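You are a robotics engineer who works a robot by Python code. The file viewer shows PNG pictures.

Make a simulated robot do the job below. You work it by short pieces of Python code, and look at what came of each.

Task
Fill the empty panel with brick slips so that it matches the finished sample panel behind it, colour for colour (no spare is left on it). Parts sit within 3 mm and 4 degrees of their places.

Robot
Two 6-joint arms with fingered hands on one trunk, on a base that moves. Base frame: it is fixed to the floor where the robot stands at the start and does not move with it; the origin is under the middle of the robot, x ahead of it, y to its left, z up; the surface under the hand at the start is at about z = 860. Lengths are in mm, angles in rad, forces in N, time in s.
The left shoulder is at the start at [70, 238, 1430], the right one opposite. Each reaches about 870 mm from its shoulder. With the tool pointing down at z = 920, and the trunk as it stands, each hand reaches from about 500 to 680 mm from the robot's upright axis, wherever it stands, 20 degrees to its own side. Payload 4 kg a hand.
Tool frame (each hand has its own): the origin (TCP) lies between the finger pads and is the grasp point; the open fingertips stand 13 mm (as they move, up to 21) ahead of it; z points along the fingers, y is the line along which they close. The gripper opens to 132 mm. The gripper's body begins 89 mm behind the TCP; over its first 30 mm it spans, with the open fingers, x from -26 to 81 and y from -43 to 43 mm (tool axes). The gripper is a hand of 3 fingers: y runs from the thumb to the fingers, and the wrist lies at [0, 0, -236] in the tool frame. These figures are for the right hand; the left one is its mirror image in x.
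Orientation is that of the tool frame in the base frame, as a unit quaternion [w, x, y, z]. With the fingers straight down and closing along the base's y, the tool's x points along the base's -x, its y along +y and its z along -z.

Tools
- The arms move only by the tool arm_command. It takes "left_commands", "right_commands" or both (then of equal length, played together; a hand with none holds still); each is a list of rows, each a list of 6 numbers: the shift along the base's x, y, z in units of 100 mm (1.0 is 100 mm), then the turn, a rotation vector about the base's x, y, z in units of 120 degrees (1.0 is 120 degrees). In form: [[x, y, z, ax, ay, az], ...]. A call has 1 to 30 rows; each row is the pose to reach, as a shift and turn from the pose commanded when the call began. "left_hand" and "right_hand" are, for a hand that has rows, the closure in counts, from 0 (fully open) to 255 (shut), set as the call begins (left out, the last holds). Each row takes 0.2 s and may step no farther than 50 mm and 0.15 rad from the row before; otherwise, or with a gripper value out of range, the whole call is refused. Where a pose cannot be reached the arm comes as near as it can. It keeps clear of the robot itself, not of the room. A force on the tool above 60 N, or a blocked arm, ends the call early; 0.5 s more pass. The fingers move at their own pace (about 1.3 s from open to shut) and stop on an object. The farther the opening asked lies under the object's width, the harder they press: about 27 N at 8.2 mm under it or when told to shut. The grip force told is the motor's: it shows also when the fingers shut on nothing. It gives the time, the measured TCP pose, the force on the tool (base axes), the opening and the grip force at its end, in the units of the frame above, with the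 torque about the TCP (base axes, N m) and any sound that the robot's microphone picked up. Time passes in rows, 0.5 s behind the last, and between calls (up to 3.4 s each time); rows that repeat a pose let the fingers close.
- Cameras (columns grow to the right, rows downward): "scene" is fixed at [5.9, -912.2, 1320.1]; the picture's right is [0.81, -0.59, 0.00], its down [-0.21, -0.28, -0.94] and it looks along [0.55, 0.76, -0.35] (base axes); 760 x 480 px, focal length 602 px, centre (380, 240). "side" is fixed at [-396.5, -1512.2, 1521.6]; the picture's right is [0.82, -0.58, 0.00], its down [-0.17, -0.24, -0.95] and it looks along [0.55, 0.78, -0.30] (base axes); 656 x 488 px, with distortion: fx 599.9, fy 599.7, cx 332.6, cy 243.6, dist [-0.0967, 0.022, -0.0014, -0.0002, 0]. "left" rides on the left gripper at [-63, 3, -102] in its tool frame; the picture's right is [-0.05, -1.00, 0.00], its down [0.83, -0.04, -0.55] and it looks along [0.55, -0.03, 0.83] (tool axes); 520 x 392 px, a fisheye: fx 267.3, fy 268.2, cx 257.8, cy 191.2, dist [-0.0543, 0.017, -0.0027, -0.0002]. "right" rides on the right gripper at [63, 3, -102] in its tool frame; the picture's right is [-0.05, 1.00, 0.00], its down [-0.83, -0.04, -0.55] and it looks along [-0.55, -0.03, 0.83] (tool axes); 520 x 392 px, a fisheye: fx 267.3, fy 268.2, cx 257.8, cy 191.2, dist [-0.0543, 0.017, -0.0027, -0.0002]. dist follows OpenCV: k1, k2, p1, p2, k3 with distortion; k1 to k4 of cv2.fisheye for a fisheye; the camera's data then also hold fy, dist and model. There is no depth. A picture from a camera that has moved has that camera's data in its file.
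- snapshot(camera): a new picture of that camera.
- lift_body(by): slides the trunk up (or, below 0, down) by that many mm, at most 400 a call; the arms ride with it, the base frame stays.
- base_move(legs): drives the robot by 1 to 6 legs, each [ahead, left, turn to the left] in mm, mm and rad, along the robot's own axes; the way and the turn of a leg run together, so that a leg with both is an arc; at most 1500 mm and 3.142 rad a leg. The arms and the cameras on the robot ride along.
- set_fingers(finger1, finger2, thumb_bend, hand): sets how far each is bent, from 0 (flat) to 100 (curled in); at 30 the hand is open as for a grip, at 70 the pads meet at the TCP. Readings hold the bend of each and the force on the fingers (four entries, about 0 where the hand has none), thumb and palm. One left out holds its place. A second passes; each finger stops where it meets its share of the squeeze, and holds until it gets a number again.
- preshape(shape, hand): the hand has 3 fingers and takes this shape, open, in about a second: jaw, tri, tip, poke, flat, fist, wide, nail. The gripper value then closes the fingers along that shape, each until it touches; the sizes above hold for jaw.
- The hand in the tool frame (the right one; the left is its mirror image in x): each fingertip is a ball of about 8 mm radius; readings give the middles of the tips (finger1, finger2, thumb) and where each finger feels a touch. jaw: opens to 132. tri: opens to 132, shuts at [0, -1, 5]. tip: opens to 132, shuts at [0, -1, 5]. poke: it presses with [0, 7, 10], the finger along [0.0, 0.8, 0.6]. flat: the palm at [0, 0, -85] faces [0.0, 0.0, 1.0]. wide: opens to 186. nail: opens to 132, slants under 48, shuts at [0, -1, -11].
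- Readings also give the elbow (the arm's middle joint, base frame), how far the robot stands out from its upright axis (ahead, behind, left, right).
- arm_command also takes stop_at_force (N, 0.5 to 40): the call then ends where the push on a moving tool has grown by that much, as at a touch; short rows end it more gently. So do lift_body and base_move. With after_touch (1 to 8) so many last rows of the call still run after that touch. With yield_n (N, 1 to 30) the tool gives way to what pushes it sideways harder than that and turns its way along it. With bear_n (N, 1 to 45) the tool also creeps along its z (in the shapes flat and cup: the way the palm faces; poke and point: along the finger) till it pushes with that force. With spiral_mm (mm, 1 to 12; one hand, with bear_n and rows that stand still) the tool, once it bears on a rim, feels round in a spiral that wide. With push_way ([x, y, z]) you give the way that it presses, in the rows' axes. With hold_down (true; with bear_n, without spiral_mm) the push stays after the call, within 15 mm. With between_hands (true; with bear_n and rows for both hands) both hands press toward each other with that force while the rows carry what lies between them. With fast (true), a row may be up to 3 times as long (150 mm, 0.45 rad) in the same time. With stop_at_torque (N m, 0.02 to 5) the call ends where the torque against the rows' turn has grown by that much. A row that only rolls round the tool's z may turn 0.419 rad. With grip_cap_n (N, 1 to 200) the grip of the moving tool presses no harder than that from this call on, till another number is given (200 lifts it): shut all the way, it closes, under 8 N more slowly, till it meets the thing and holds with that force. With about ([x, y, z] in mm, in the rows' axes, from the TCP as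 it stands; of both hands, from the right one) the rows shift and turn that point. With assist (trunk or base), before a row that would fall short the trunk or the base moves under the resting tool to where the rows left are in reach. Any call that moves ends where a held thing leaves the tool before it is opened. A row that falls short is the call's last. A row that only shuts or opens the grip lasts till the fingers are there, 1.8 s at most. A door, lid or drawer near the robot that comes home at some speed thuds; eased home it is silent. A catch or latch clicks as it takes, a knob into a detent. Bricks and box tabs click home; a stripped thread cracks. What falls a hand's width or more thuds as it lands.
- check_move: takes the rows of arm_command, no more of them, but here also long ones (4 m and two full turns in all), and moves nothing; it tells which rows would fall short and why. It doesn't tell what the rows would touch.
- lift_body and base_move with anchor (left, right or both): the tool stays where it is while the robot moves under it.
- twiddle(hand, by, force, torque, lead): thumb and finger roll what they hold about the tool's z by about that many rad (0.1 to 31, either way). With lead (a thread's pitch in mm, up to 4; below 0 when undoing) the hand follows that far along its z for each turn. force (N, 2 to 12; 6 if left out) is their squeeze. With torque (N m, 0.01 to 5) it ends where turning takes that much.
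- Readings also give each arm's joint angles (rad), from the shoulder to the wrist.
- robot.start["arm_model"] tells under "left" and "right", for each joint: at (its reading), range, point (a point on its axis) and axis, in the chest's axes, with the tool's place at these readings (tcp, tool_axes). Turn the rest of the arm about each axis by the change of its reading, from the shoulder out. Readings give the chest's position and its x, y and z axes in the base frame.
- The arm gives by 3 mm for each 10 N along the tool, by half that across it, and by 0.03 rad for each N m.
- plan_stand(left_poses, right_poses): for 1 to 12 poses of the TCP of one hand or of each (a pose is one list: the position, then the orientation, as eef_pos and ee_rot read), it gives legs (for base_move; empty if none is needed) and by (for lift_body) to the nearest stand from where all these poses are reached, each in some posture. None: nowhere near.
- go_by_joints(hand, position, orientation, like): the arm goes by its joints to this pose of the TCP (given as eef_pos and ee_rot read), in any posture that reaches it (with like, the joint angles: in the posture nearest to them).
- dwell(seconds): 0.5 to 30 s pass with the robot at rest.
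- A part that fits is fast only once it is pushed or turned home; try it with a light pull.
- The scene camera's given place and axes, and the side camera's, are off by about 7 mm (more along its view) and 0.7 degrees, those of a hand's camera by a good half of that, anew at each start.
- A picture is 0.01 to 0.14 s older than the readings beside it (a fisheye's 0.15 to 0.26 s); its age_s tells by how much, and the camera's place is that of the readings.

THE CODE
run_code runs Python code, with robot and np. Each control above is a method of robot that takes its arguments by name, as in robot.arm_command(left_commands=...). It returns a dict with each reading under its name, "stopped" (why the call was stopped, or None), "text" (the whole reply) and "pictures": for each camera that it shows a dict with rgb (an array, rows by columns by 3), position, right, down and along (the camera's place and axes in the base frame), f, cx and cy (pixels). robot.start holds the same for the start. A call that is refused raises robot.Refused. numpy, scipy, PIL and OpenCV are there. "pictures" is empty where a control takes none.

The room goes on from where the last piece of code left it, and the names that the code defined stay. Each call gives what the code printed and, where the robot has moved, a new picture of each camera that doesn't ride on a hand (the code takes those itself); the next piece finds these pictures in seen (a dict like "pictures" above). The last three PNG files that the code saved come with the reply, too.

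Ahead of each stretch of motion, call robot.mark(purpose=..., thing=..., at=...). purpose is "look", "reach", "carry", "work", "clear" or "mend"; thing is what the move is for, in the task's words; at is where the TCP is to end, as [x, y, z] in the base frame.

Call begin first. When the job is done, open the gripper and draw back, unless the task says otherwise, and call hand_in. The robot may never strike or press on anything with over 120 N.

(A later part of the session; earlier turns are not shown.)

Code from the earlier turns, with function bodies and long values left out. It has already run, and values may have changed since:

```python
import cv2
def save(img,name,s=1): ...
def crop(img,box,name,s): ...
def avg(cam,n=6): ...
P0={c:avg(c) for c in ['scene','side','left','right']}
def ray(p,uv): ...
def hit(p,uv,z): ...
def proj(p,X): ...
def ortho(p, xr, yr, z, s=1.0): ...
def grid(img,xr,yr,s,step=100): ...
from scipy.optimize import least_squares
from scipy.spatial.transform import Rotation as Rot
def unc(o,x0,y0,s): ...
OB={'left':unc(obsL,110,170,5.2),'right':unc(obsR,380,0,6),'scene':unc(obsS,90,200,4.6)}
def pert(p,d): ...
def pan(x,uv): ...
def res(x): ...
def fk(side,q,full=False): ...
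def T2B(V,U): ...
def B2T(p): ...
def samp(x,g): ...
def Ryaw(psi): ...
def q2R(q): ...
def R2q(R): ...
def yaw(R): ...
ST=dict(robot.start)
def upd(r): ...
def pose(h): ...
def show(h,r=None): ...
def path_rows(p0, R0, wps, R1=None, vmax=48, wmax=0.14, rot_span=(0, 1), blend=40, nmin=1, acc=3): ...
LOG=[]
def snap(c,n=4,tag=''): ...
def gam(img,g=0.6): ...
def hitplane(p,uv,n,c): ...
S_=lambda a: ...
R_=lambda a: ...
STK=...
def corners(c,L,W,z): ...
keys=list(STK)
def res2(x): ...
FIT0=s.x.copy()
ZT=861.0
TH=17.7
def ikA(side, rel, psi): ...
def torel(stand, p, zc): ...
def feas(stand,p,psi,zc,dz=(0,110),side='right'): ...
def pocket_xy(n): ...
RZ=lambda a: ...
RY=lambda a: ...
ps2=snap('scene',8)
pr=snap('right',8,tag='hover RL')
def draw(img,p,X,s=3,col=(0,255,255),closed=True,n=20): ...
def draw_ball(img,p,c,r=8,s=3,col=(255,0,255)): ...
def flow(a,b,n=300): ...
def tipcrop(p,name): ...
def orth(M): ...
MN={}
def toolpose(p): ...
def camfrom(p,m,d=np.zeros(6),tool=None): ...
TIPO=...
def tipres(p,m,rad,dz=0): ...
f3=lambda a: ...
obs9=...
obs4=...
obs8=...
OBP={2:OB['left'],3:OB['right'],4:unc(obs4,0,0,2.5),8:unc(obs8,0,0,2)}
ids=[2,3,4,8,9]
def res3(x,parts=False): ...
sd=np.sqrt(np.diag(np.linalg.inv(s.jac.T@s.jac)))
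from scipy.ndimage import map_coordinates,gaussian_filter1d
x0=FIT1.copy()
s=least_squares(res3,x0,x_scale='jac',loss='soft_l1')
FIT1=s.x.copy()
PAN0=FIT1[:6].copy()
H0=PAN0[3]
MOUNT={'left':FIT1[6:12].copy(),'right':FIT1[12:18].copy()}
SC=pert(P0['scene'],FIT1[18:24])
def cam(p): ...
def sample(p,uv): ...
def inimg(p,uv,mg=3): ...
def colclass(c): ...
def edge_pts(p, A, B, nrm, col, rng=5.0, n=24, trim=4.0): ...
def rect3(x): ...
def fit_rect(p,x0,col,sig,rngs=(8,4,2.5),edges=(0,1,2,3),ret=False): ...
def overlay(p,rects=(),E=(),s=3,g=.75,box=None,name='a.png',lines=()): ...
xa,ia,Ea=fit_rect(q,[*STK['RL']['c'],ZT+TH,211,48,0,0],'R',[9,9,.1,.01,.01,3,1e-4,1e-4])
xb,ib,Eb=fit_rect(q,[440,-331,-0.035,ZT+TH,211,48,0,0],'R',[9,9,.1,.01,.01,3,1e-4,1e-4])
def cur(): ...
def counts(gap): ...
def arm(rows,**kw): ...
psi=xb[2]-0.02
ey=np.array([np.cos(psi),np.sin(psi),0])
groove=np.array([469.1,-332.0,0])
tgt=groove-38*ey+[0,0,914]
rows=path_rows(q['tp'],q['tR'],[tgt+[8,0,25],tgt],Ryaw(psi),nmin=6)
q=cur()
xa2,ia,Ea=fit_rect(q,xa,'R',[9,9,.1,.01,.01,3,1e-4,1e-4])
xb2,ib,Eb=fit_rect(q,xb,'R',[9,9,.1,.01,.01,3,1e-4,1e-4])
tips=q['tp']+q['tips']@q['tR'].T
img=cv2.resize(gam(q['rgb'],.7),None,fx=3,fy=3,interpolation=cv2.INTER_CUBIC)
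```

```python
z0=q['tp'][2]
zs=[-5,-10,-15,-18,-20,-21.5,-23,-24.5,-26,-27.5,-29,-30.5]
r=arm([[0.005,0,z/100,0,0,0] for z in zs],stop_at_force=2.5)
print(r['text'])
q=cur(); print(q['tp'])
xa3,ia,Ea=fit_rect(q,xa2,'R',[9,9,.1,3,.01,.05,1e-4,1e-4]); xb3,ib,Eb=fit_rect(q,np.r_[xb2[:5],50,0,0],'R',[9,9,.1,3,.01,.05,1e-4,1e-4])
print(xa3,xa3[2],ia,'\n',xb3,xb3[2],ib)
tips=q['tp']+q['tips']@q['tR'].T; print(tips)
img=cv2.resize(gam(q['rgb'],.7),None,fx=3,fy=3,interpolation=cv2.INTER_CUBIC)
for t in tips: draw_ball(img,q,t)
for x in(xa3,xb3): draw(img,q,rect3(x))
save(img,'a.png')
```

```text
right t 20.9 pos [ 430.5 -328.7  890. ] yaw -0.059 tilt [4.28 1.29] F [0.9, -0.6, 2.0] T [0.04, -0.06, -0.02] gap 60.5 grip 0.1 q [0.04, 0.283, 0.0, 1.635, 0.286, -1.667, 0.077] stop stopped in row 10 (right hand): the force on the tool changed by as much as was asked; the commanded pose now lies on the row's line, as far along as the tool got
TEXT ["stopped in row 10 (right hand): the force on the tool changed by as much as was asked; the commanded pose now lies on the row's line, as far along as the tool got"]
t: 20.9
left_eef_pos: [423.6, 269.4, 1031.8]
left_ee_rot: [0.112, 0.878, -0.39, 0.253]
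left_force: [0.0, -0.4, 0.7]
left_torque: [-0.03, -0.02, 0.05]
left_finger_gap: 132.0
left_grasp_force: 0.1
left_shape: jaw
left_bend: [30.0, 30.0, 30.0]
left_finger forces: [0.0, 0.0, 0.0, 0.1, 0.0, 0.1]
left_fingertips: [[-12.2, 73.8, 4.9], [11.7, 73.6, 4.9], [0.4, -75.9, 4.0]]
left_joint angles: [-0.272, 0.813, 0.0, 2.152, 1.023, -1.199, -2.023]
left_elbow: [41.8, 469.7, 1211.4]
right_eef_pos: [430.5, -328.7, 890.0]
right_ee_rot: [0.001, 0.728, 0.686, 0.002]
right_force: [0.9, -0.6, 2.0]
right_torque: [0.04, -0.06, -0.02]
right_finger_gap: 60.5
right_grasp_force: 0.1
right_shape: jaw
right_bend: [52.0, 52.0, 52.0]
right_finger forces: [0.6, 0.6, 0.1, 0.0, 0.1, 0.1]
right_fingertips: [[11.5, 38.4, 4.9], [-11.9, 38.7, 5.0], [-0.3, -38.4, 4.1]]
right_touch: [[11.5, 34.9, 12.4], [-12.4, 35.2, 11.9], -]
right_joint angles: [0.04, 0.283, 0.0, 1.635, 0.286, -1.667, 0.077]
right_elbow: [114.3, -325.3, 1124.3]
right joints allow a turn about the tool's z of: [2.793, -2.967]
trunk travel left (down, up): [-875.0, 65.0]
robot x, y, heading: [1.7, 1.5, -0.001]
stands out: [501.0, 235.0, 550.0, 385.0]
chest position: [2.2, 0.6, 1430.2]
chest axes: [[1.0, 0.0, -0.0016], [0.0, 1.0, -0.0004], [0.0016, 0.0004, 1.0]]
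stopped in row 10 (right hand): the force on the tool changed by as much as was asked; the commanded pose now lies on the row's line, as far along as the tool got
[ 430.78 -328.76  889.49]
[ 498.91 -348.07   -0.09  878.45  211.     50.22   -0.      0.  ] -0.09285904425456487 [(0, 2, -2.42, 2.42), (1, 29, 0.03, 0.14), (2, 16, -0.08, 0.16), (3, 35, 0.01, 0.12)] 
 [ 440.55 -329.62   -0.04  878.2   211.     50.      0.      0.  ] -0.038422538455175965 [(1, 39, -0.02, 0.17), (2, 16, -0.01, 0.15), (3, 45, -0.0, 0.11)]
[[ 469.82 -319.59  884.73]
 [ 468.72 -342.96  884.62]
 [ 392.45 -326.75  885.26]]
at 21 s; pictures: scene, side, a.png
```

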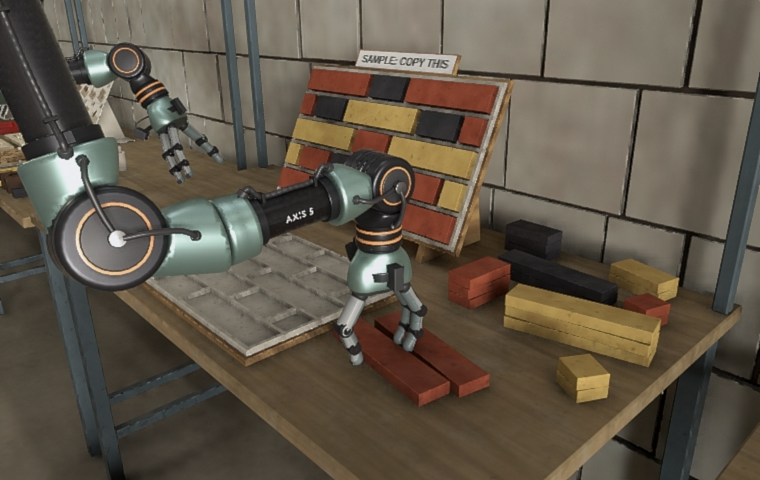

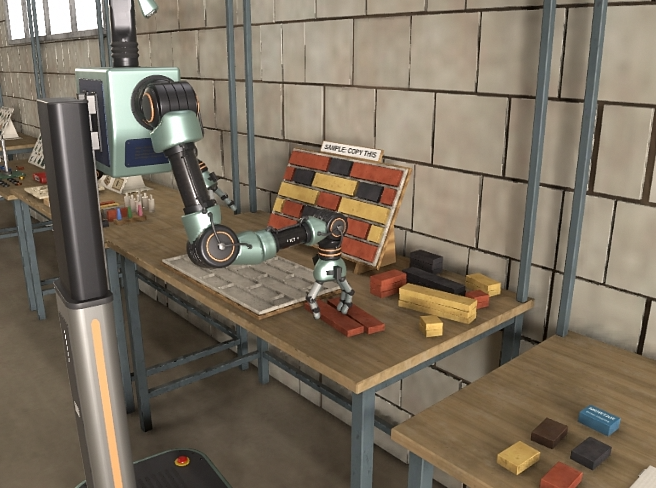

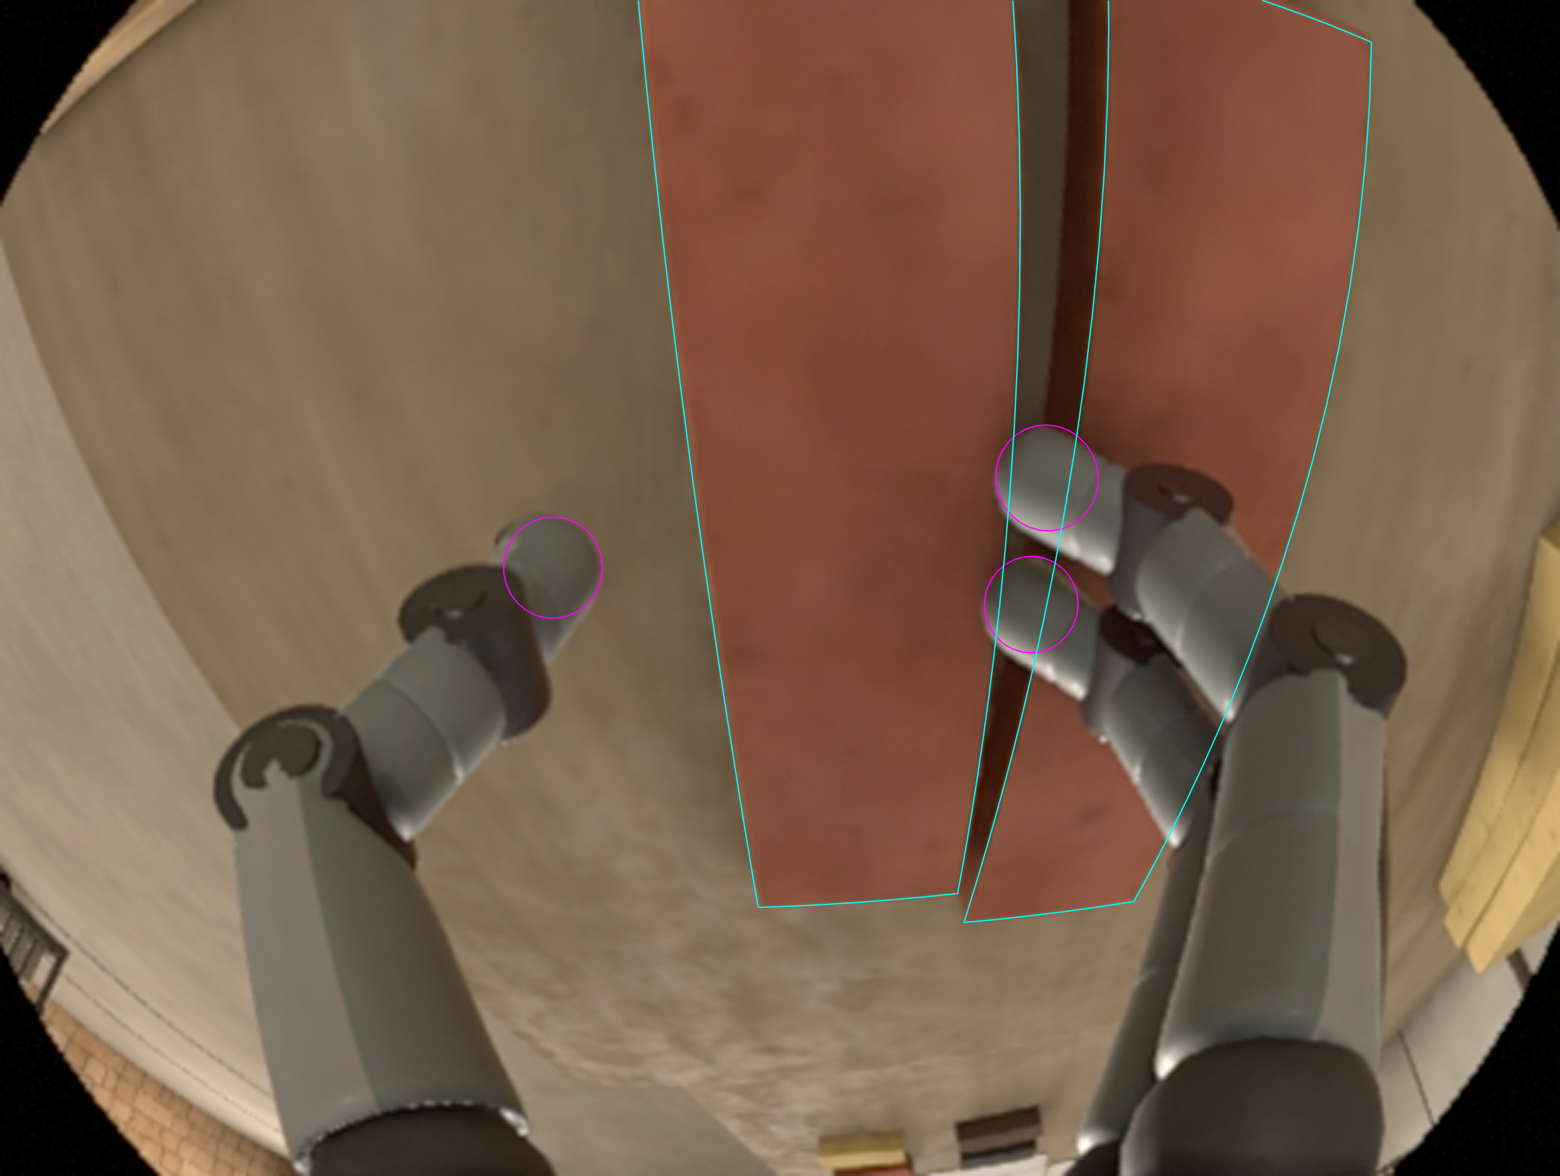

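```python
ey=q['tR'][:,1].copy(); ey[2]=0
rows=[list(-ey*d/100)+[0,0,0] for d in [1,3,6,9,12,15,17]]
r=arm(rows,bear_n=5); print(ST['right_fingertips'],ST.get('right_touch'),ST['right_finger forces'])
q=cur(); print(q['tp'])
xa4,ia,Ea=fit_rect(q,xa3,'R',[9,9,.1,3,.01,.05,1e-4,1e-4]); xb4,ib,Eb=fit_rect(q,xb3-[16,0,0,0,0,0,0,0],'R',[9,9,.1,3,.01,.05,1e-4,1e-4],rngs=(16,8,4,2.5))
print(xa4,xa4[2],ia,'\n',xb4,xb4[2],ib)
tips=q['tp']+q['tips']@q['tR'].T; print(tips)
overlay(q,[rect3(xa4),rect3(xb4)],Ea+Eb,s=2)
```

```text
right t 22.9 pos [ 417.4 -326.4  889.6] yaw -0.059 tilt [15.59  0.95] F [3.7, 0.4, 5.5] T [-0.04, -0.28, -0.05] gap 60.9 grip 0.1 q [-0.016, 0.297, 0.0, 1.695, 0.3, -1.656, 0.094] stop None
[[11.2, 39.1, 5.0], [-11.9, 38.7, 5.0], [-0.3, -38.4, 4.1]] [[12.2, 39.1, 13.6], [-10.4, 38.1, 13.0], None] [5.0, 4.1, 0.0, 0.0, 0.1, 0.1]
[ 417.98 -326.35  889.7 ]
[ 498.79 -346.18   -0.09  878.93  211.     49.61   -0.      0.  ] -0.09327446217131437 [(0, 6, -0.06, 0.18), (1, 27, 0.04, 0.14), (2, 16, -0.0, 0.15), (3, 35, 0.0, 0.08)] 
 [ 432.51 -328.46   -0.07  877.54  211.     50.      0.     -0.  ] -0.06696172969613856 [(1, 34, 0.0, 0.16), (2, 16, 0.02, 0.16), (3, 45, -0.01, 0.12)]
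[[ 457.75 -317.51  885.3 ]
 [ 455.97 -340.54  885.27]
 [ 379.69 -324.36  885.03]]
at 23 s; pictures: scene, side, a.png
```

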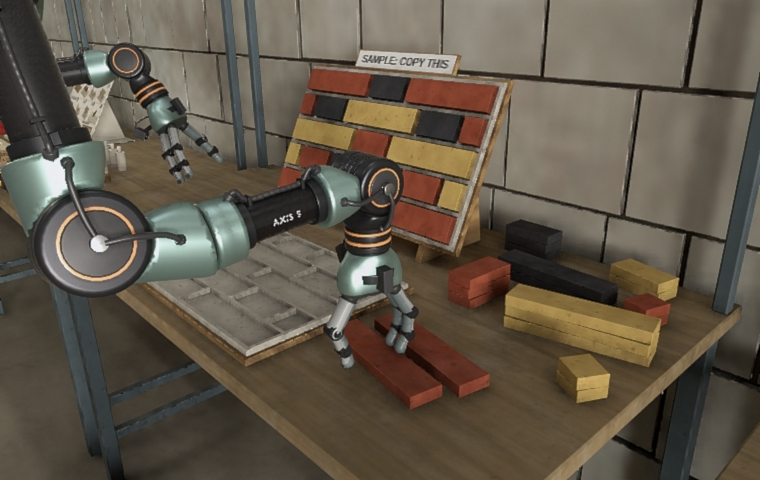

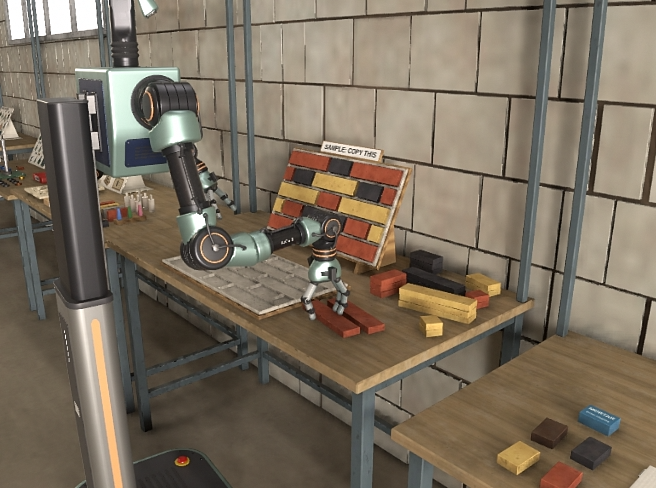

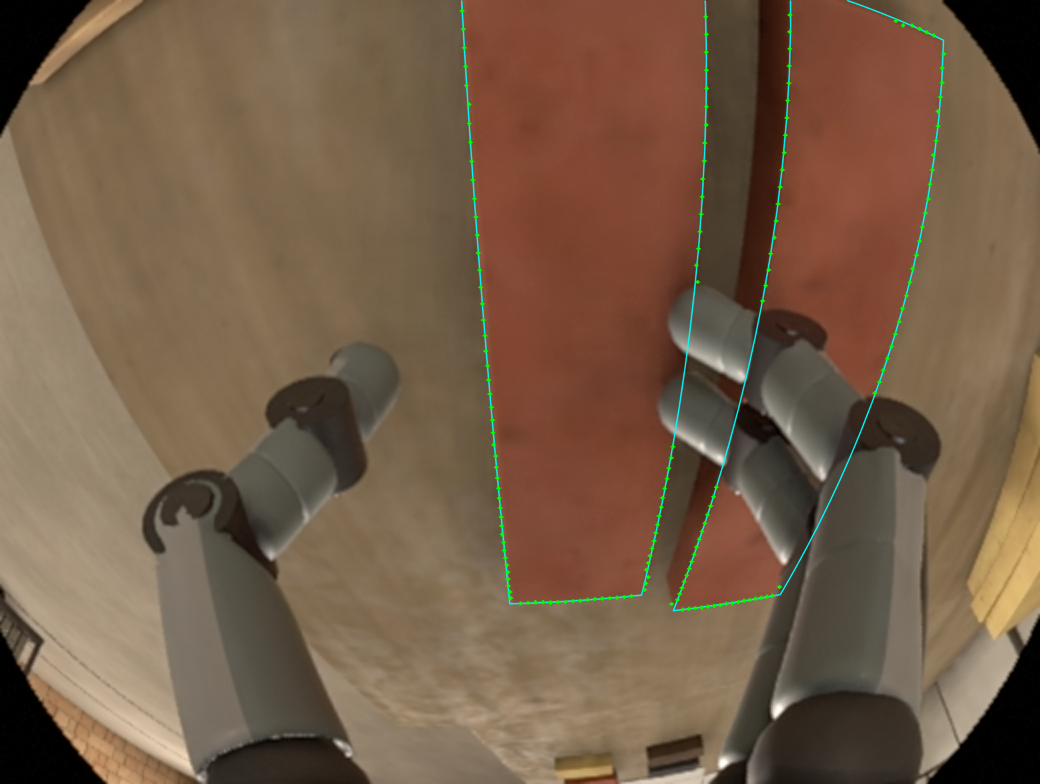

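```python
robot.mark(purpose='reach',thing='long red brick slip',at=[431,-328,878])
rows=[[.03,0,.03,0,0,0],[.10,-.004,.045,0,0,-.003],[.16,-.008,.04,0,0,-.005],[.175,-.01,.03,0,0,-.006]]
r=arm(rows,right_hand=counts(54)); print(ST['right_fingertips'])
q=cur(); print(q['tp'])
SG=[9,9,.1,3,.01,.05,1e-4,1e-4]
xa4[5]=xb4[5]=50; xa4[4]=xb4[4]=212.5
xa4,ia,Ea=fit_rect(q,xa4,'R',SG); xb4,ib,Eb=fit_rect(q,xb4,'R',SG)
print(xa4,xa4[2],ia,'\n',xb4,xb4[2],ib)
tips=q['tp']+q['tips']@q['tR'].T; print(tips)
def local(x,P): return (np.atleast_2d(P)-[x[0],x[1],x[3]])@RZ(x[2])
print('tips from front slip',local(xb4,tips),'from rear',local(xa4,tips))
overlay(q,[rect3(xa4),rect3(xb4)],Ea+Eb,s=2)
```

```text
right t 23.9 pos [ 431.  -327.7  890.5] yaw -0.069 tilt [1.46 1.36] F [-0.3, -0.1, 1.0] T [-0.05, 0.03, -0.02] gap 52.6 grip 0.0 q [0.042, 0.284, 0.0, 1.635, 0.288, -1.672, 0.086] stop None
[[12.7, 33.8, 5.3], [-12.4, 34.6, 4.5], [0.0, -36.3, 4.2]]
[ 431.4  -328.65  890.74]
[ 501.09 -346.65   -0.09  877.89  212.5    50.     -0.      0.  ] -0.09301446205389766 [(1, 29, 0.03, 0.15), (2, 16, -0.0, 0.14), (3, 36, -0.04, 0.11)] 
 [ 428.51 -327.43   -0.06  877.5   212.5    50.      0.      0.  ] -0.06287864055417486 [(2, 16, -0.01, 0.05), (3, 5, 0.01, 0.91)]
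[[ 466.   -318.3   885.45]
 [ 465.07 -343.4   886.24]
 [ 395.19 -326.16  886.53]]
tips from front slip [[ 36.84  11.47   7.95]
 [ 37.5  -13.64   8.74]
 [-33.33  -0.82   9.03]] from rear [[ -37.57   24.97    7.56]
 [ -36.16   -0.11    8.35]
 [-107.34   10.57    8.64]]
at 24 s; pictures: scene, side, a.png
```

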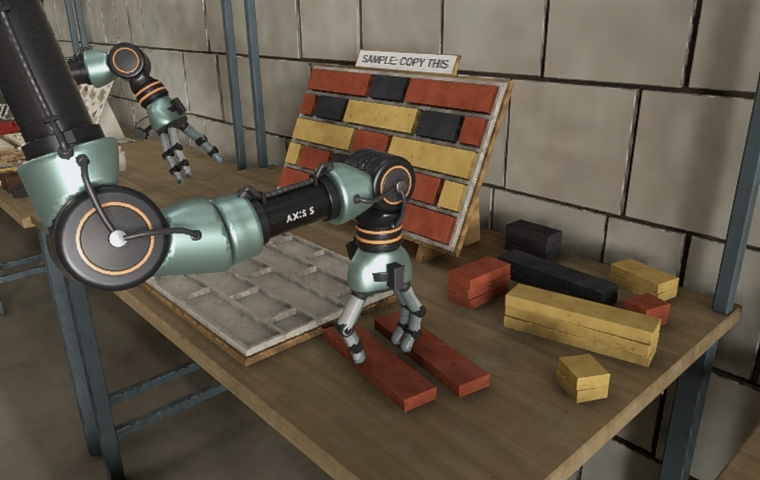

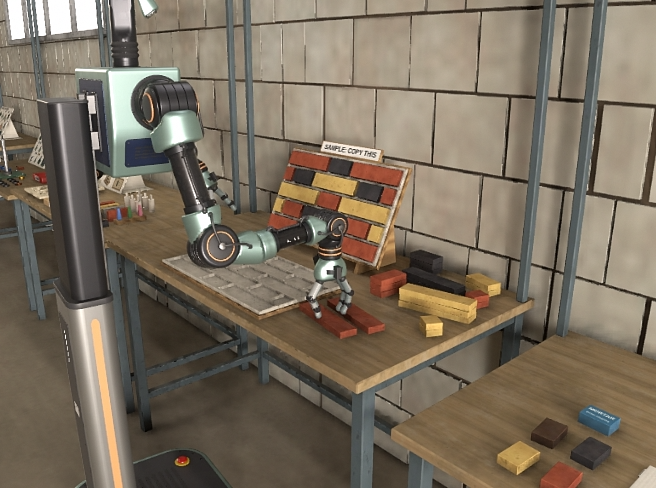

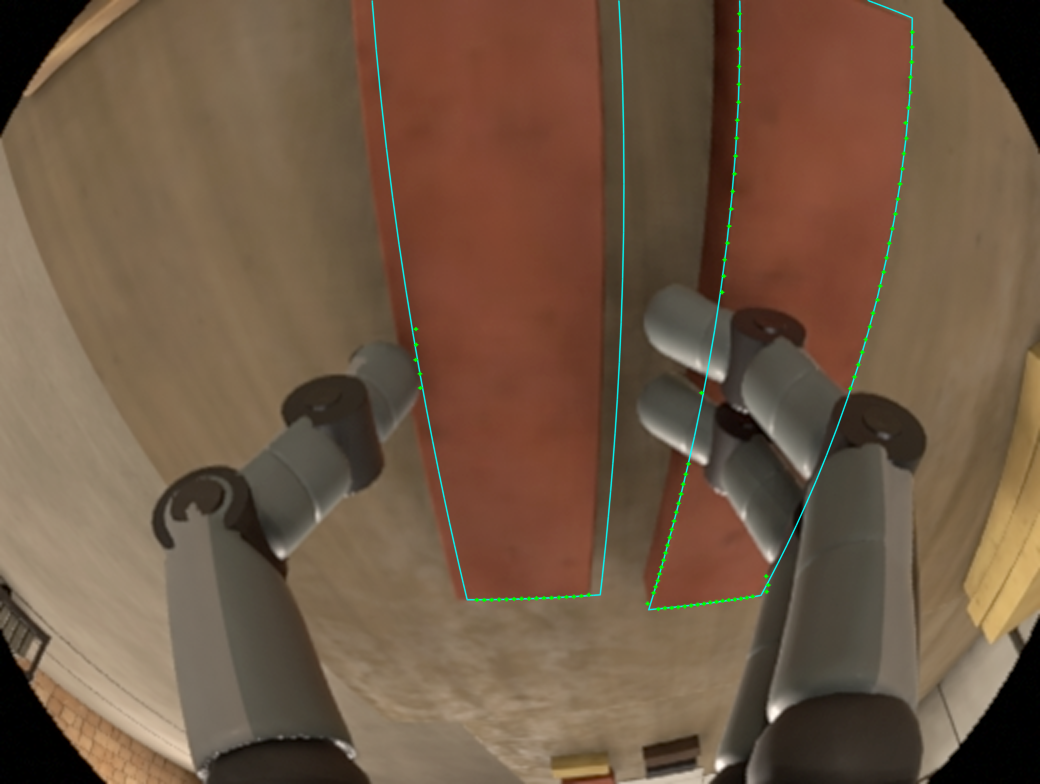

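```python
xb5,ib,Eb=fit_rect(q,xb4-[4,0,0,0,0,0,0,0],'R',SG,rngs=(14,6,3,2.5)); print(xb5,xb5[2],ib)
tp=q['tp']; tgt=np.r_[xb5[:2],xb5[3]-6+4.7]
dy=xb5[2]-yaw(q['tR']); d=tgt-tp; print(d,dy)
rows=[[d[0]*.6,d[1]*.6,0],[d[0],d[1],-2],[d[0],d[1],d[2]*.6],[d[0],d[1],d[2]]]
rows=[list(np.array(a)/100)+[0,0,dy/np.radians(120)*f] for a,f in zip(rows,[.6,1,1,1])]
r=arm(rows,right_hand=counts(60))
qg=cur(); xg,ig,Eg=fit_rect(qg,xb5,'R',SG); print('before closing',xg,xg[2],ig,local(xg,qg['tp']+qg['tips']@qg['tR'].T))
r=arm([[0]*6],right_hand=counts(38)); print(ST['right_fingertips'],ST.get('right_touch'),ST['right_finger forces'])
q=cur(); xh,ih,Eh=fit_rect(q,xg,'R',SG); print('closed',xh,xh[2],ih,local(xh,q['tp']+q['tips']@q['tR'].T))
overlay(q,[rect3(xh)],Eh,s=2)
```

```text
[ 423.77 -329.31   -0.06  876.08  212.5    50.      0.      0.  ] -0.05954347958918859 [(1, 44, 0.1, 0.29), (2, 16, -0.01, 0.05), (3, 42, 0.04, 0.26)]
[ -7.63  -0.66 -15.96] 0.009202889397787288
right t 25.2 pos [ 422.6 -329.1  874.4] yaw -0.061 tilt [ 2.83 -0.09] F [-2.5, -0.5, 3.6] T [-0.02, -0.16, -0.03] gap 59.7 grip 0.1 q [0.014, 0.279, 0.0, 1.614, 0.279, -1.621, 0.072] stop None
before closing [ 421.29 -328.48   -0.06  876.72  212.5    50.      0.      0.  ] -0.06033385436012379 [(1, 43, 0.01, 0.27), (2, 16, 0.01, 0.13), (3, 44, -0.01, 0.23)] [[ 39.    11.84  -6.85]
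 [ 38.49 -12.56  -6.43]
 [-38.91  -0.63  -6.57]]
right t 26.1 pos [ 422.7 -328.7  873.4] yaw -0.059 tilt [0. 0.] F [0.2, 0.2, 2.2] T [0.01, -0.05, -0.05] gap 45.0 grip 26.4 q [0.017, 0.278, 0.0, 1.613, 0.279, -1.625, 0.07] stop None
[[12.1, 31.4, 4.9], [-11.9, 30.7, 4.5], [0.5, -30.1, 3.5]] [[11.0, 26.6, 7.3], [-11.7, 26.2, 6.0], [0.0, -25.8, 5.1]] [7.1, 6.8, 0.0, 0.0, 14.3, 0.0]
closed [ 422.78 -328.36   -0.06  877.06  212.5    50.      0.      0.  ] -0.055781911815681075 [(1, 43, -0.01, 0.33), (2, 16, 0.04, 0.11), (3, 44, 0.01, 0.17)] [[ 32.28  11.56  -8.13]
 [ 31.48 -12.44  -7.7 ]
 [-29.27   0.23  -6.74]]
at 26 s; pictures: scene, side, a.png
```

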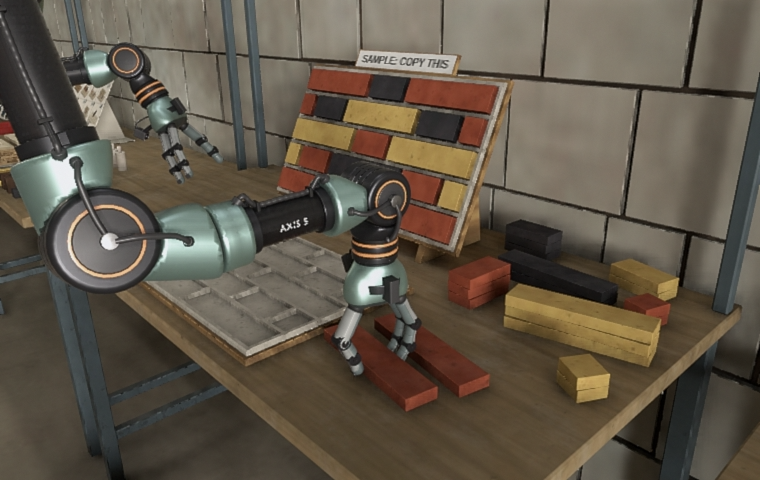

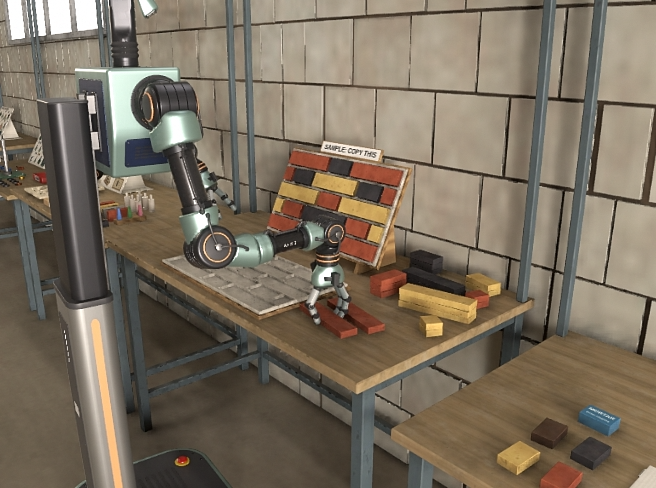

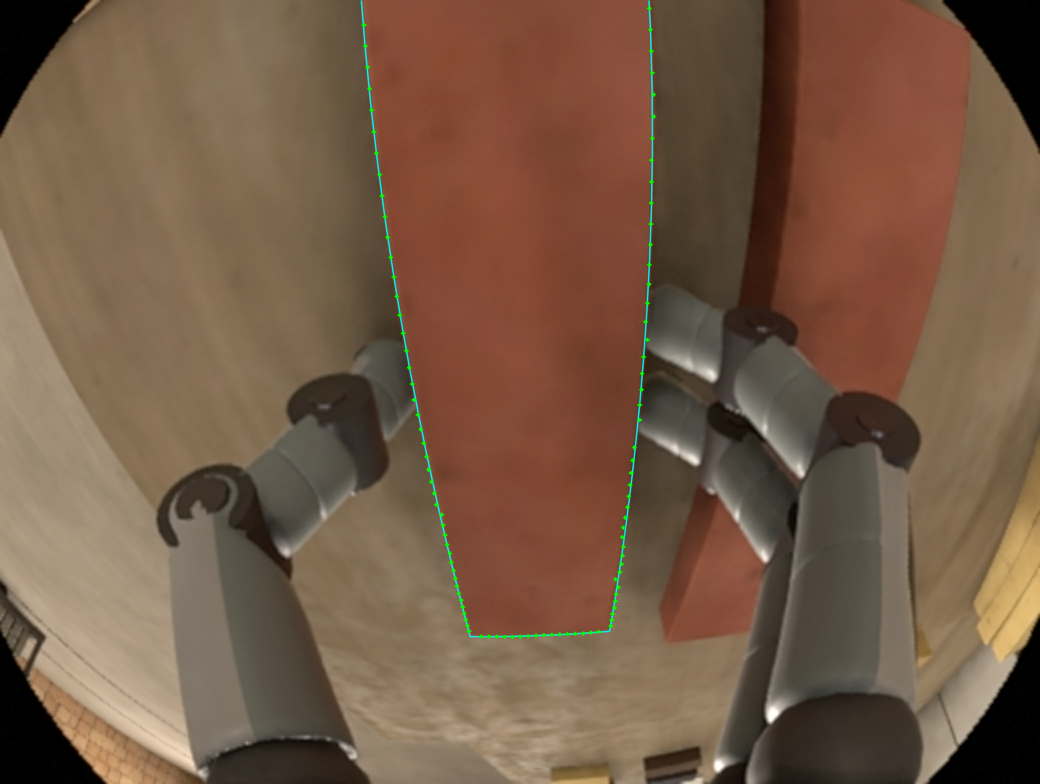

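```python
def inhand(q,x):
    return q['tR'].T@(np.array([x[0],x[1],x[3]])-q['tp']), q['tR'].T@RZ(x[2])@Rot.from_rotvec([x[6],x[7],0]).as_matrix()
IH=inhand(q,xh); print(IH[0]); QG=q; XG=xh
pk=pocket_xy('5R'); tgt=np.r_[pk,915]
rows=path_rows(q['tp'],q['tR'],[q['tp']+[0,0,70],np.r_[pk+[-15,-25],945],tgt],Ryaw(H0),blend=[45,25],rot_span=(.2,.9))
c=robot.check_move(right_commands=rows.tolist()); print(len(rows),c['text'])
if 'every row' in c['text']:
    robot.mark(purpose='carry',thing='long red brick slip to the back right pocket',at=np.r_[pk,888].round(0).tolist())
    r=arm(rows); print(ST['right_fingertips'],ST.get('right_touch'),ST['right_finger forces'])
    q=cur(); print(q['tp'])
    save(cv2.resize(gam(q['rgb'],.8),None,fx=3,fy=3,interpolation=cv2.INTER_CUBIC),'a.png')
```

```text
[ 0.39 -0.83 -3.23]
10 right hand would fall short: row 7, 8, 9, 10 (row 7: the arm would meet the robot's body; short by 44.0 mm and 0.017 rad; no clear posture reaches the last pose from here; it does with the base 0.0 mm ahead and 100.0 to the left; it does with the tool turned by [0.262, 0.035, 0.0] rad about the base axes; with assist the robot looks for a place from which the rows are in reach)
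right fingertips at the last pose, as now bent (base frame): [[584.0, -51.0, 910.0], [587.0, -74.0, 910.0], [524.0, -69.0, 911.0]]
at 26 s; pictures: scene, side
```

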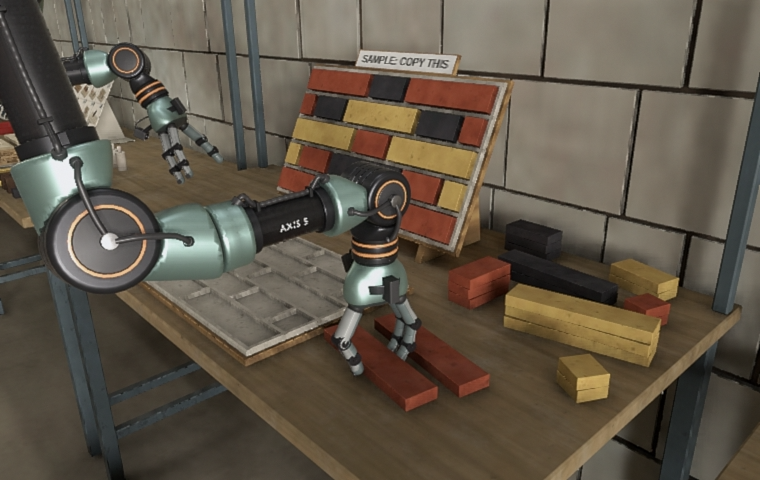

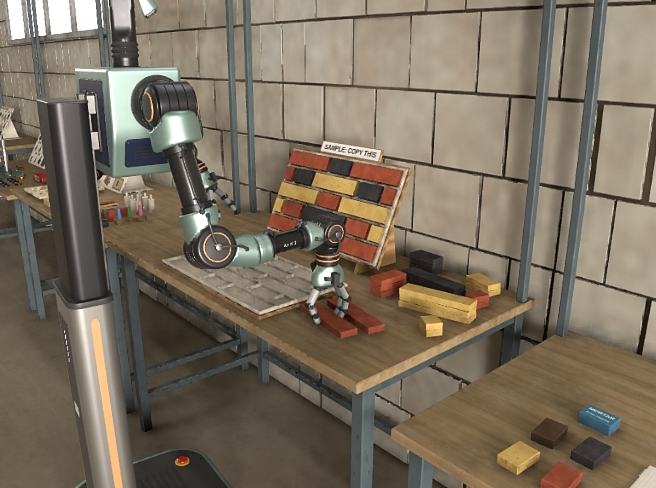

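```python
p0=np.array(ST['right_eef_pos'])
import re
for x in [330,400,480,560,620]:
    for z in [885,960]:
        ys=np.arange(-260,-20,10.)
        rows=[list((np.array([x,-300,z])-p0)/100)+[0,0,0]]+[list((np.array([x,y,z])-p0)/100)+[0,0,0] for y in ys]
        t=robot.check_move(right_commands=rows)['text']
        m=re.search(r'short: row (\d+)',t); i=int(m.group(1))-2 if m else None
        y=ys[i-1] if i else None
        print(x,z,'last ok y',y,ikA('right',torel([0,0,0],[x,y,z],1430),0)[0] if y else '',re.search(r'\(row \d+: ([^;]*)',t).group(1) if m else '')
```

```text
330 885 last ok y -200.0 [-0.28 -0.16 -0.    1.95 -0.16 -1.67 -0.06] the arm would meet the robot's body
330 960 last ok y -210.0 [-0.24 -0.16 -0.    2.16 -0.17 -1.91 -0.1 ] the arm would meet the robot's body
400 885 last ok y -190.0 [-0.06 -0.16 -0.    1.74 -0.16 -1.68 -0.03] the arm would meet the robot's body
400 960 last ok y -200.0 [-0.02 -0.16 -0.    1.95 -0.17 -1.92 -0.06] the arm would meet the robot's body
480 885 last ok y -170.0 [ 0.2  -0.17  0.    1.43 -0.17 -1.64  0.02] the arm would meet the robot's body
480 960 last ok y -180.0 [ 0.22 -0.18  0.    1.64 -0.18 -1.87 -0.01] the arm would meet the robot's body
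560 885 last ok y -120.0 [ 0.52 -0.23  0.    0.95 -0.2  -1.49  0.13] the arm would meet the robot's body
560 960 last ok y -140.0 [ 0.49 -0.22  0.    1.24 -0.19 -1.74  0.07] the arm would meet the robot's body
620 885 last ok y -120.0 [  nan   nan   nan   nan -0.   -0.   -3.14] the arm is stretched
620 960 last ok y -40.0 [ 0.9  -0.33  0.    0.51 -0.21 -1.44  0.29] the arm would meet the robot's body
at 26 s; pictures: scene, side
```

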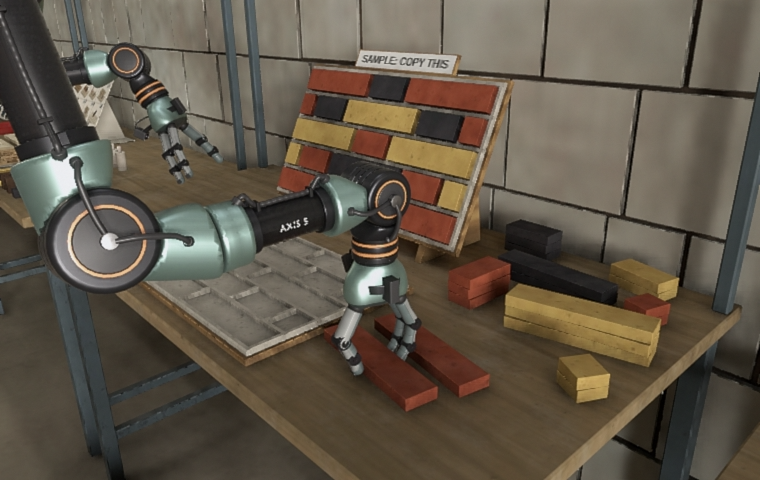

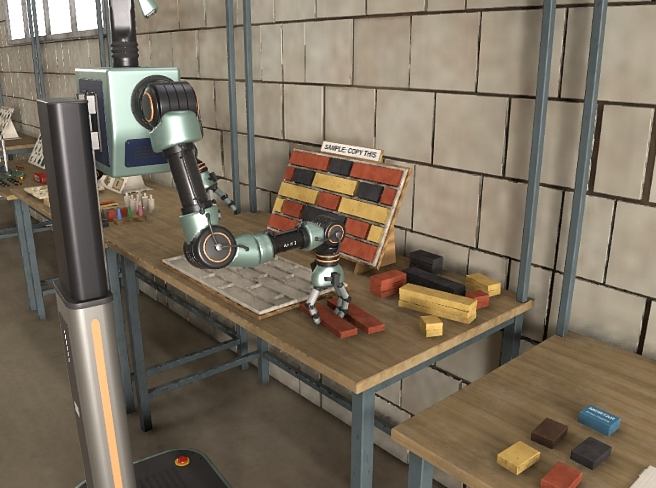

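```python
def feas(stand,p,psi,zc,zs,side='right'):
    stand=np.atleast_2d(stand); ok=np.ones(len(stand),bool)
    for z in zs:
        rel=torel(stand,[p[0],p[1],z],zc); q=ikA(side,rel,psi-stand[:,2])
        with np.errstate(invalid='ignore'):
            ok&=(q[:,0]>-.55)&(q[:,1]>-.09-.12*np.maximum(0,q[:,0]-.2))&(q[:,1]<.85)&(q[:,3]>.66)&(q[:,3]<2.28)&(abs(q[:,4])<2.3)&(q[:,5]>-1.96)&(q[:,5]<-.4)&(abs(q[:,6])<2.8)&(rel[:,0]>280)
    return ok
Vs=np.arange(-740,-199,20.);Us=np.arange(-320,480,20.);Hs=np.arange(0,0.61,0.1)
G=np.array([(v,u,h) for v in Vs for u in Us for h in Hs]); GS=np.c_[np.array([T2B(v,u) for v,u,h in G]),G[:,2]+H0]
def stand_now(): return np.array(ST['robot x, y, heading'],float)
def plan(seq,zc,start,wrot=450,fix=250):
    # seq: list of (name, xy, psi, zs[, mask])
    S=[np.array([start])]; C=[np.zeros(1)]; B=[None]; 
    for it in seq:
        m=feas(GS,it[1],it[2],zc,it[3])
        if len(it)>4: m&=it[4]
        cand=GS[m]
        if feas(start,it[1],it[2],zc,it[3])[0] and len(it)<=4: cand=np.r_[cand,[start]]
        if not len(cand): print('none for',it[0]); return
        d=np.linalg.norm(S[-1][:,None,:2]-cand[None,:,:2],axis=2)+wrot*abs(S[-1][:,None,2]-cand[None,:,2])
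        d=d+fix*(d>1)+C[-1][:,None]; B.append(d.argmin(0)); C.append(d.min(0)); S.append(cand)
    i=C[-1].argmin(); tot=C[-1][i]; out=[]
    for k in range(len(seq),0,-1): out.append(S[k][i]); i=B[k][i]
    return out[::-1],tot
def pk_item(n,g='W'): return (n,pocket_xy(n),H0+(np.pi/2 if g=='L' else 0),(885,945))
def st_item(k,n,g='W',sh=(0,0)):
    c=STK[k]['c']; ps=(c[2]+(np.pi/2 if g=='L' else 0)-.4+np.pi/2)%np.pi-np.pi/2+.4
    it=(k,c[:2]+sh,ps,(ZT+TH*n-1,955))
    return it+((G[:,1]<=-300)&(G[:,2]>=.35),) if k=='KH' else it
order=[('RL',1,'1R','W'),('YL',3,'3R','W'),('YL',2,'3L','W'),('KH',3,'4R','L'),('KH',2,'4L','L'),('RH',3,'2R','L'),('RH',2,'2L','L'),('KL',2,'2C','W'),('YL',1,'4C','W'),('RH',1,'3C','W'),('KH',1,'5C','W'),('YH',2,'1C','W'),('RQ',2,'4RR','L'),('RQ',1,'4LL','L'),('YQ',2,'2RR','L'),('YQ',1,'2LL','L')]
seq=[pk_item('5R')]
for k,n,pn,g in order: seq+=[st_item(k,n,g),pk_item(pn,g)]
for zc in [1430,1400]:
    o=plan(seq,zc,stand_now())
    if o:
        print(zc,o[1])
        for it,s_ in zip(seq,o[0]): print('  ',it[0],B2T(s_).round(0),round(s_[2]-H0,2),torel(s_,[*it[1],0],0)[0,:2].round(0),round(it[2],2))
```

```text
1430 13740.891272434419
   5R [-440.   40.] 0.1 [ 536. -264.] 0.11
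   RL [-440.   40.] 0.1 [ 424. -531.] -0.11
   1R [-440.   40.] 0.1 [ 290. -239.] 0.11
   YL [-380.  -80.] 0.3 [ 437. -646.] 0.32
   3R [-400.  -60.] 0.3 [ 346. -222.] 0.11
   YL [-380. -100.] 0.3 [ 443. -627.] 0.32
   3L [-580.  -20.] 0.6 [ 581. -172.] 0.11
   KH [-240. -300.] 0.6 [ 569. -423.] 1.65
   4R [-360. -180.] 0.6 [ 351. -229.] 1.68
   KH [-240. -300.] 0.6 [ 569. -423.] 1.65
   4L [-520.  -20.] 0.6 [ 583. -173.] 1.68
   RH [-480. -120.] 0.6 [ 446. -618.] 0.05
   2R [-480. -120.] 0.6 [ 314. -276.] 1.68
   RH [-480. -120.] 0.6 [ 446. -618.] 0.05
   2L [-600.   40.] 0.6 [ 513. -198.] 1.68
   KL [-360. -180.] 0.6 [ 438. -625.] 0.08
   2C [-580. -100.] 0.6 [ 480. -210.] 0.11
   YL [-480. -320.] 0.6 [ 445. -606.] 0.32
   4C [-500. -160.] 0.6 [ 550. -185.] 0.11
   RH [-480. -160.] 0.6 [ 469. -585.] 1.62
   3C [-520. -100.] 0.6 [ 482. -211.] 0.11
   KH [-220. -300.] 0.6 [ 552. -412.] 0.08
   5C [-440. -160.] 0.6 [ 552. -186.] 0.11
   YH [-260. -300.] 0.6 [ 448. -619.] -0.15
   1C [-520.   -0.] 0.6 [ 323. -224.] 0.11
   RQ [-300. -200.] 0.4 [ 436. -634.] 1.36
   4RR [-340. -180.] 0.4 [ 338. -224.] 1.68
   RQ [-300. -240.] 0.4 [ 452. -597.] 1.36
   4LL [-520.   60.] 0.6 [ 585. -169.] 1.68
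   YQ [-440. -120.] 0.2 [ 443. -620.] -0.43
   2RR [-440. -100.] 0.2 [ 336. -225.] 1.68
   YQ [-440. -140.] 0.2 [ 447. -601.] -0.43
   2LL [-660.  120.] 0.5 [ 585. -170.] 1.68
1400 13845.612775210537
   5R [-480.   80.] 0.1 [ 572. -308.] 0.11
   RL [-480.   80.] 0.1 [ 460. -575.] -0.11
   1R [-480.   80.] 0.1 [ 326. -283.] 0.11
   YL [-360.  -60.] 0.2 [ 476. -614.] 0.32
   3R [-380.  -40.] 0.4 [ 296. -266.] 0.11
   YL [-440. -160.] 0.4 [ 457. -636.] 0.32
   3L [-600.  -40.] 0.6 [ 609. -167.] 0.11
   KH [-260. -300.] 0.6 [ 585. -434.] 1.65
   4R [-440. -240.] 0.6 [ 451. -225.] 1.68
   KH [-260. -300.] 0.6 [ 585. -434.] 1.65
   4L [-540.  -40.] 0.6 [ 611. -168.] 1.68
   RH [-500. -120.] 0.6 [ 462. -630.] 0.05
   2R [-500. -120.] 0.6 [ 330. -287.] 1.68
   RH [-500. -120.] 0.6 [ 462. -630.] 0.05
   2L [-660.  -40.] 0.6 [ 607. -166.] 1.68
   KL [-380. -180.] 0.6 [ 454. -636.] 0.08
   2C [-580. -100.] 0.6 [ 480. -210.] 0.11
   YL [-500. -320.] 0.6 [ 461. -617.] 0.32
   4C [-520. -180.] 0.6 [ 578. -180.] 0.11
   RH [-480. -140.] 0.6 [ 457. -602.] 1.62
   3C [-520. -100.] 0.6 [ 482. -211.] 0.11
   KH [-240. -300.] 0.6 [ 569. -423.] 0.08
   5C [-440. -160.] 0.6 [ 552. -186.] 0.11
   YH [-280. -320.] 0.6 [ 476. -614.] -0.15
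   1C [-620.  -80.] 0.6 [ 451. -214.] 0.11
   RQ [-360. -300.] 0.5 [ 472. -616.] 1.36
   4RR [-440. -280.] 0.5 [ 449. -217.] 1.68
   RQ [-340. -300.] 0.5 [ 454. -606.] 1.36
   4LL [-540.   40.] 0.6 [ 613. -164.] 1.68
   YQ [-560. -260.] 0.4 [ 476. -614.] -0.43
   2RR [-580. -240.] 0.4 [ 468. -214.] 1.68
   YQ [-540. -260.] 0.4 [ 457. -607.] -0.43
   2LL [-660.   40.] 0.6 [ 610. -162.] 1.68
at 26 s; pictures: none, as the robot has not moved
```

```python
def leg_to(s0,s1):
    th=s1[2]-s0[2]; d=RZ(-s0[2])[:2,:2]@(np.array(s1[:2])-s0[:2])
    if abs(th)>1e-4: d=np.linalg.solve(np.array([[np.sin(th),np.cos(th)-1],[1-np.cos(th),np.sin(th)]])/th,d)
    return [float(d[0]),float(d[1]),float(th)]
def stand(V,U,h): return np.r_[T2B(V,U),h+H0]
def drive(s1):
    s0=stand_now(); lg=leg_to(s0,s1); r=upd(robot.base_move(legs=[lg]))
    print('drive',np.round(lg,2),'aim',s1,'got',ST['robot x, y, heading'],'t',ST['t'],'stop',ST['stopped']); return r
def ride(p,s0,s1):
    # where a point that rides with the robot gets to when the base goes s0->s1
    return np.r_[s1[:2]+RZ(s1[2]-s0[2])[:2,:2]@(np.array(p[:2])-s0[:2]),p[2]]
S1=stand(-470,40,.1); s0=stand_now()
pre=ride(np.r_[pk,945],S1,s0); ppsi=H0-(S1[2]-s0[2]); print(pre,ppsi)
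rows=path_rows(q['tp'],q['tR'],[q['tp']+[0,0,71],pre],Ryaw(ppsi),blend=45,rot_span=(.3,1))
c=robot.check_move(right_commands=rows.tolist()); print(len(rows),c['text'])
if 'every row' in c['text']:
    robot.mark(purpose='carry',thing='long red brick slip to the back right pocket',at=np.r_[pk,888].round(0).tolist())
    r=arm(rows); print(ST['right_fingertips'],ST.get('right_touch'),ST['right_finger forces'])
    q=cur(); save(q['rgb'],'b.png',2)
    if ST['right_finger_gap']>40:
        drive(S1); show('right')
        q=cur(); print(q['tp'])
        save(cv2.resize(gam(q['rgb'],.8),None,fx=3,fy=3,interpolation=cv2.INTER_CUBIC),'a.png')
```

```text
[ 571.49 -265.94  945.  ] -0.10100000000000002
7 every row is in reach
right fingertips at the last pose, as now bent (base frame): [[604.0, -258.0, 940.0], [602.0, -282.0, 940.0], [542.0, -263.0, 941.0]]
right t 27.9 pos [ 575.2 -266.2  945. ] yaw -0.102 tilt [0. 0.] F [0.7, -0.5, -3.6] T [0.01, -0.01, -0.02] gap 44.6 grip 22.8 q [0.517, 0.065, 0.0, 1.206, 0.056, -1.719, 0.075] stop None
[[12.1, 31.4, 4.9], [-11.9, 30.7, 4.5], [0.8, -30.1, 3.8]] [[12.0, 25.9, 5.1], [-10.8, 26.2, 5.5], [-0.7, -24.0, 4.7]] [11.3, 10.9, 0.0, 0.1, 22.2, 0.0]
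drive [-52.31  83.54   0.21] aim [-58.81  79.09   0.21] got [-63.5, 76.5, 0.208] t 29.7 stop None
right t 29.7 pos [555.1 -62.1 946.2] yaw 0.113 tilt [4.16 1.65] F [-0.1, 0.9, -4.0] T [-0.04, 0.04, 0.01] gap 44.4 grip 22.6 q [0.513, 0.065, 0.0, 1.21, 0.058, -1.717, 0.075] stop None
[555.01 -62.   946.35]
at 30 s; pictures: scene, side, b.png, a.png
```

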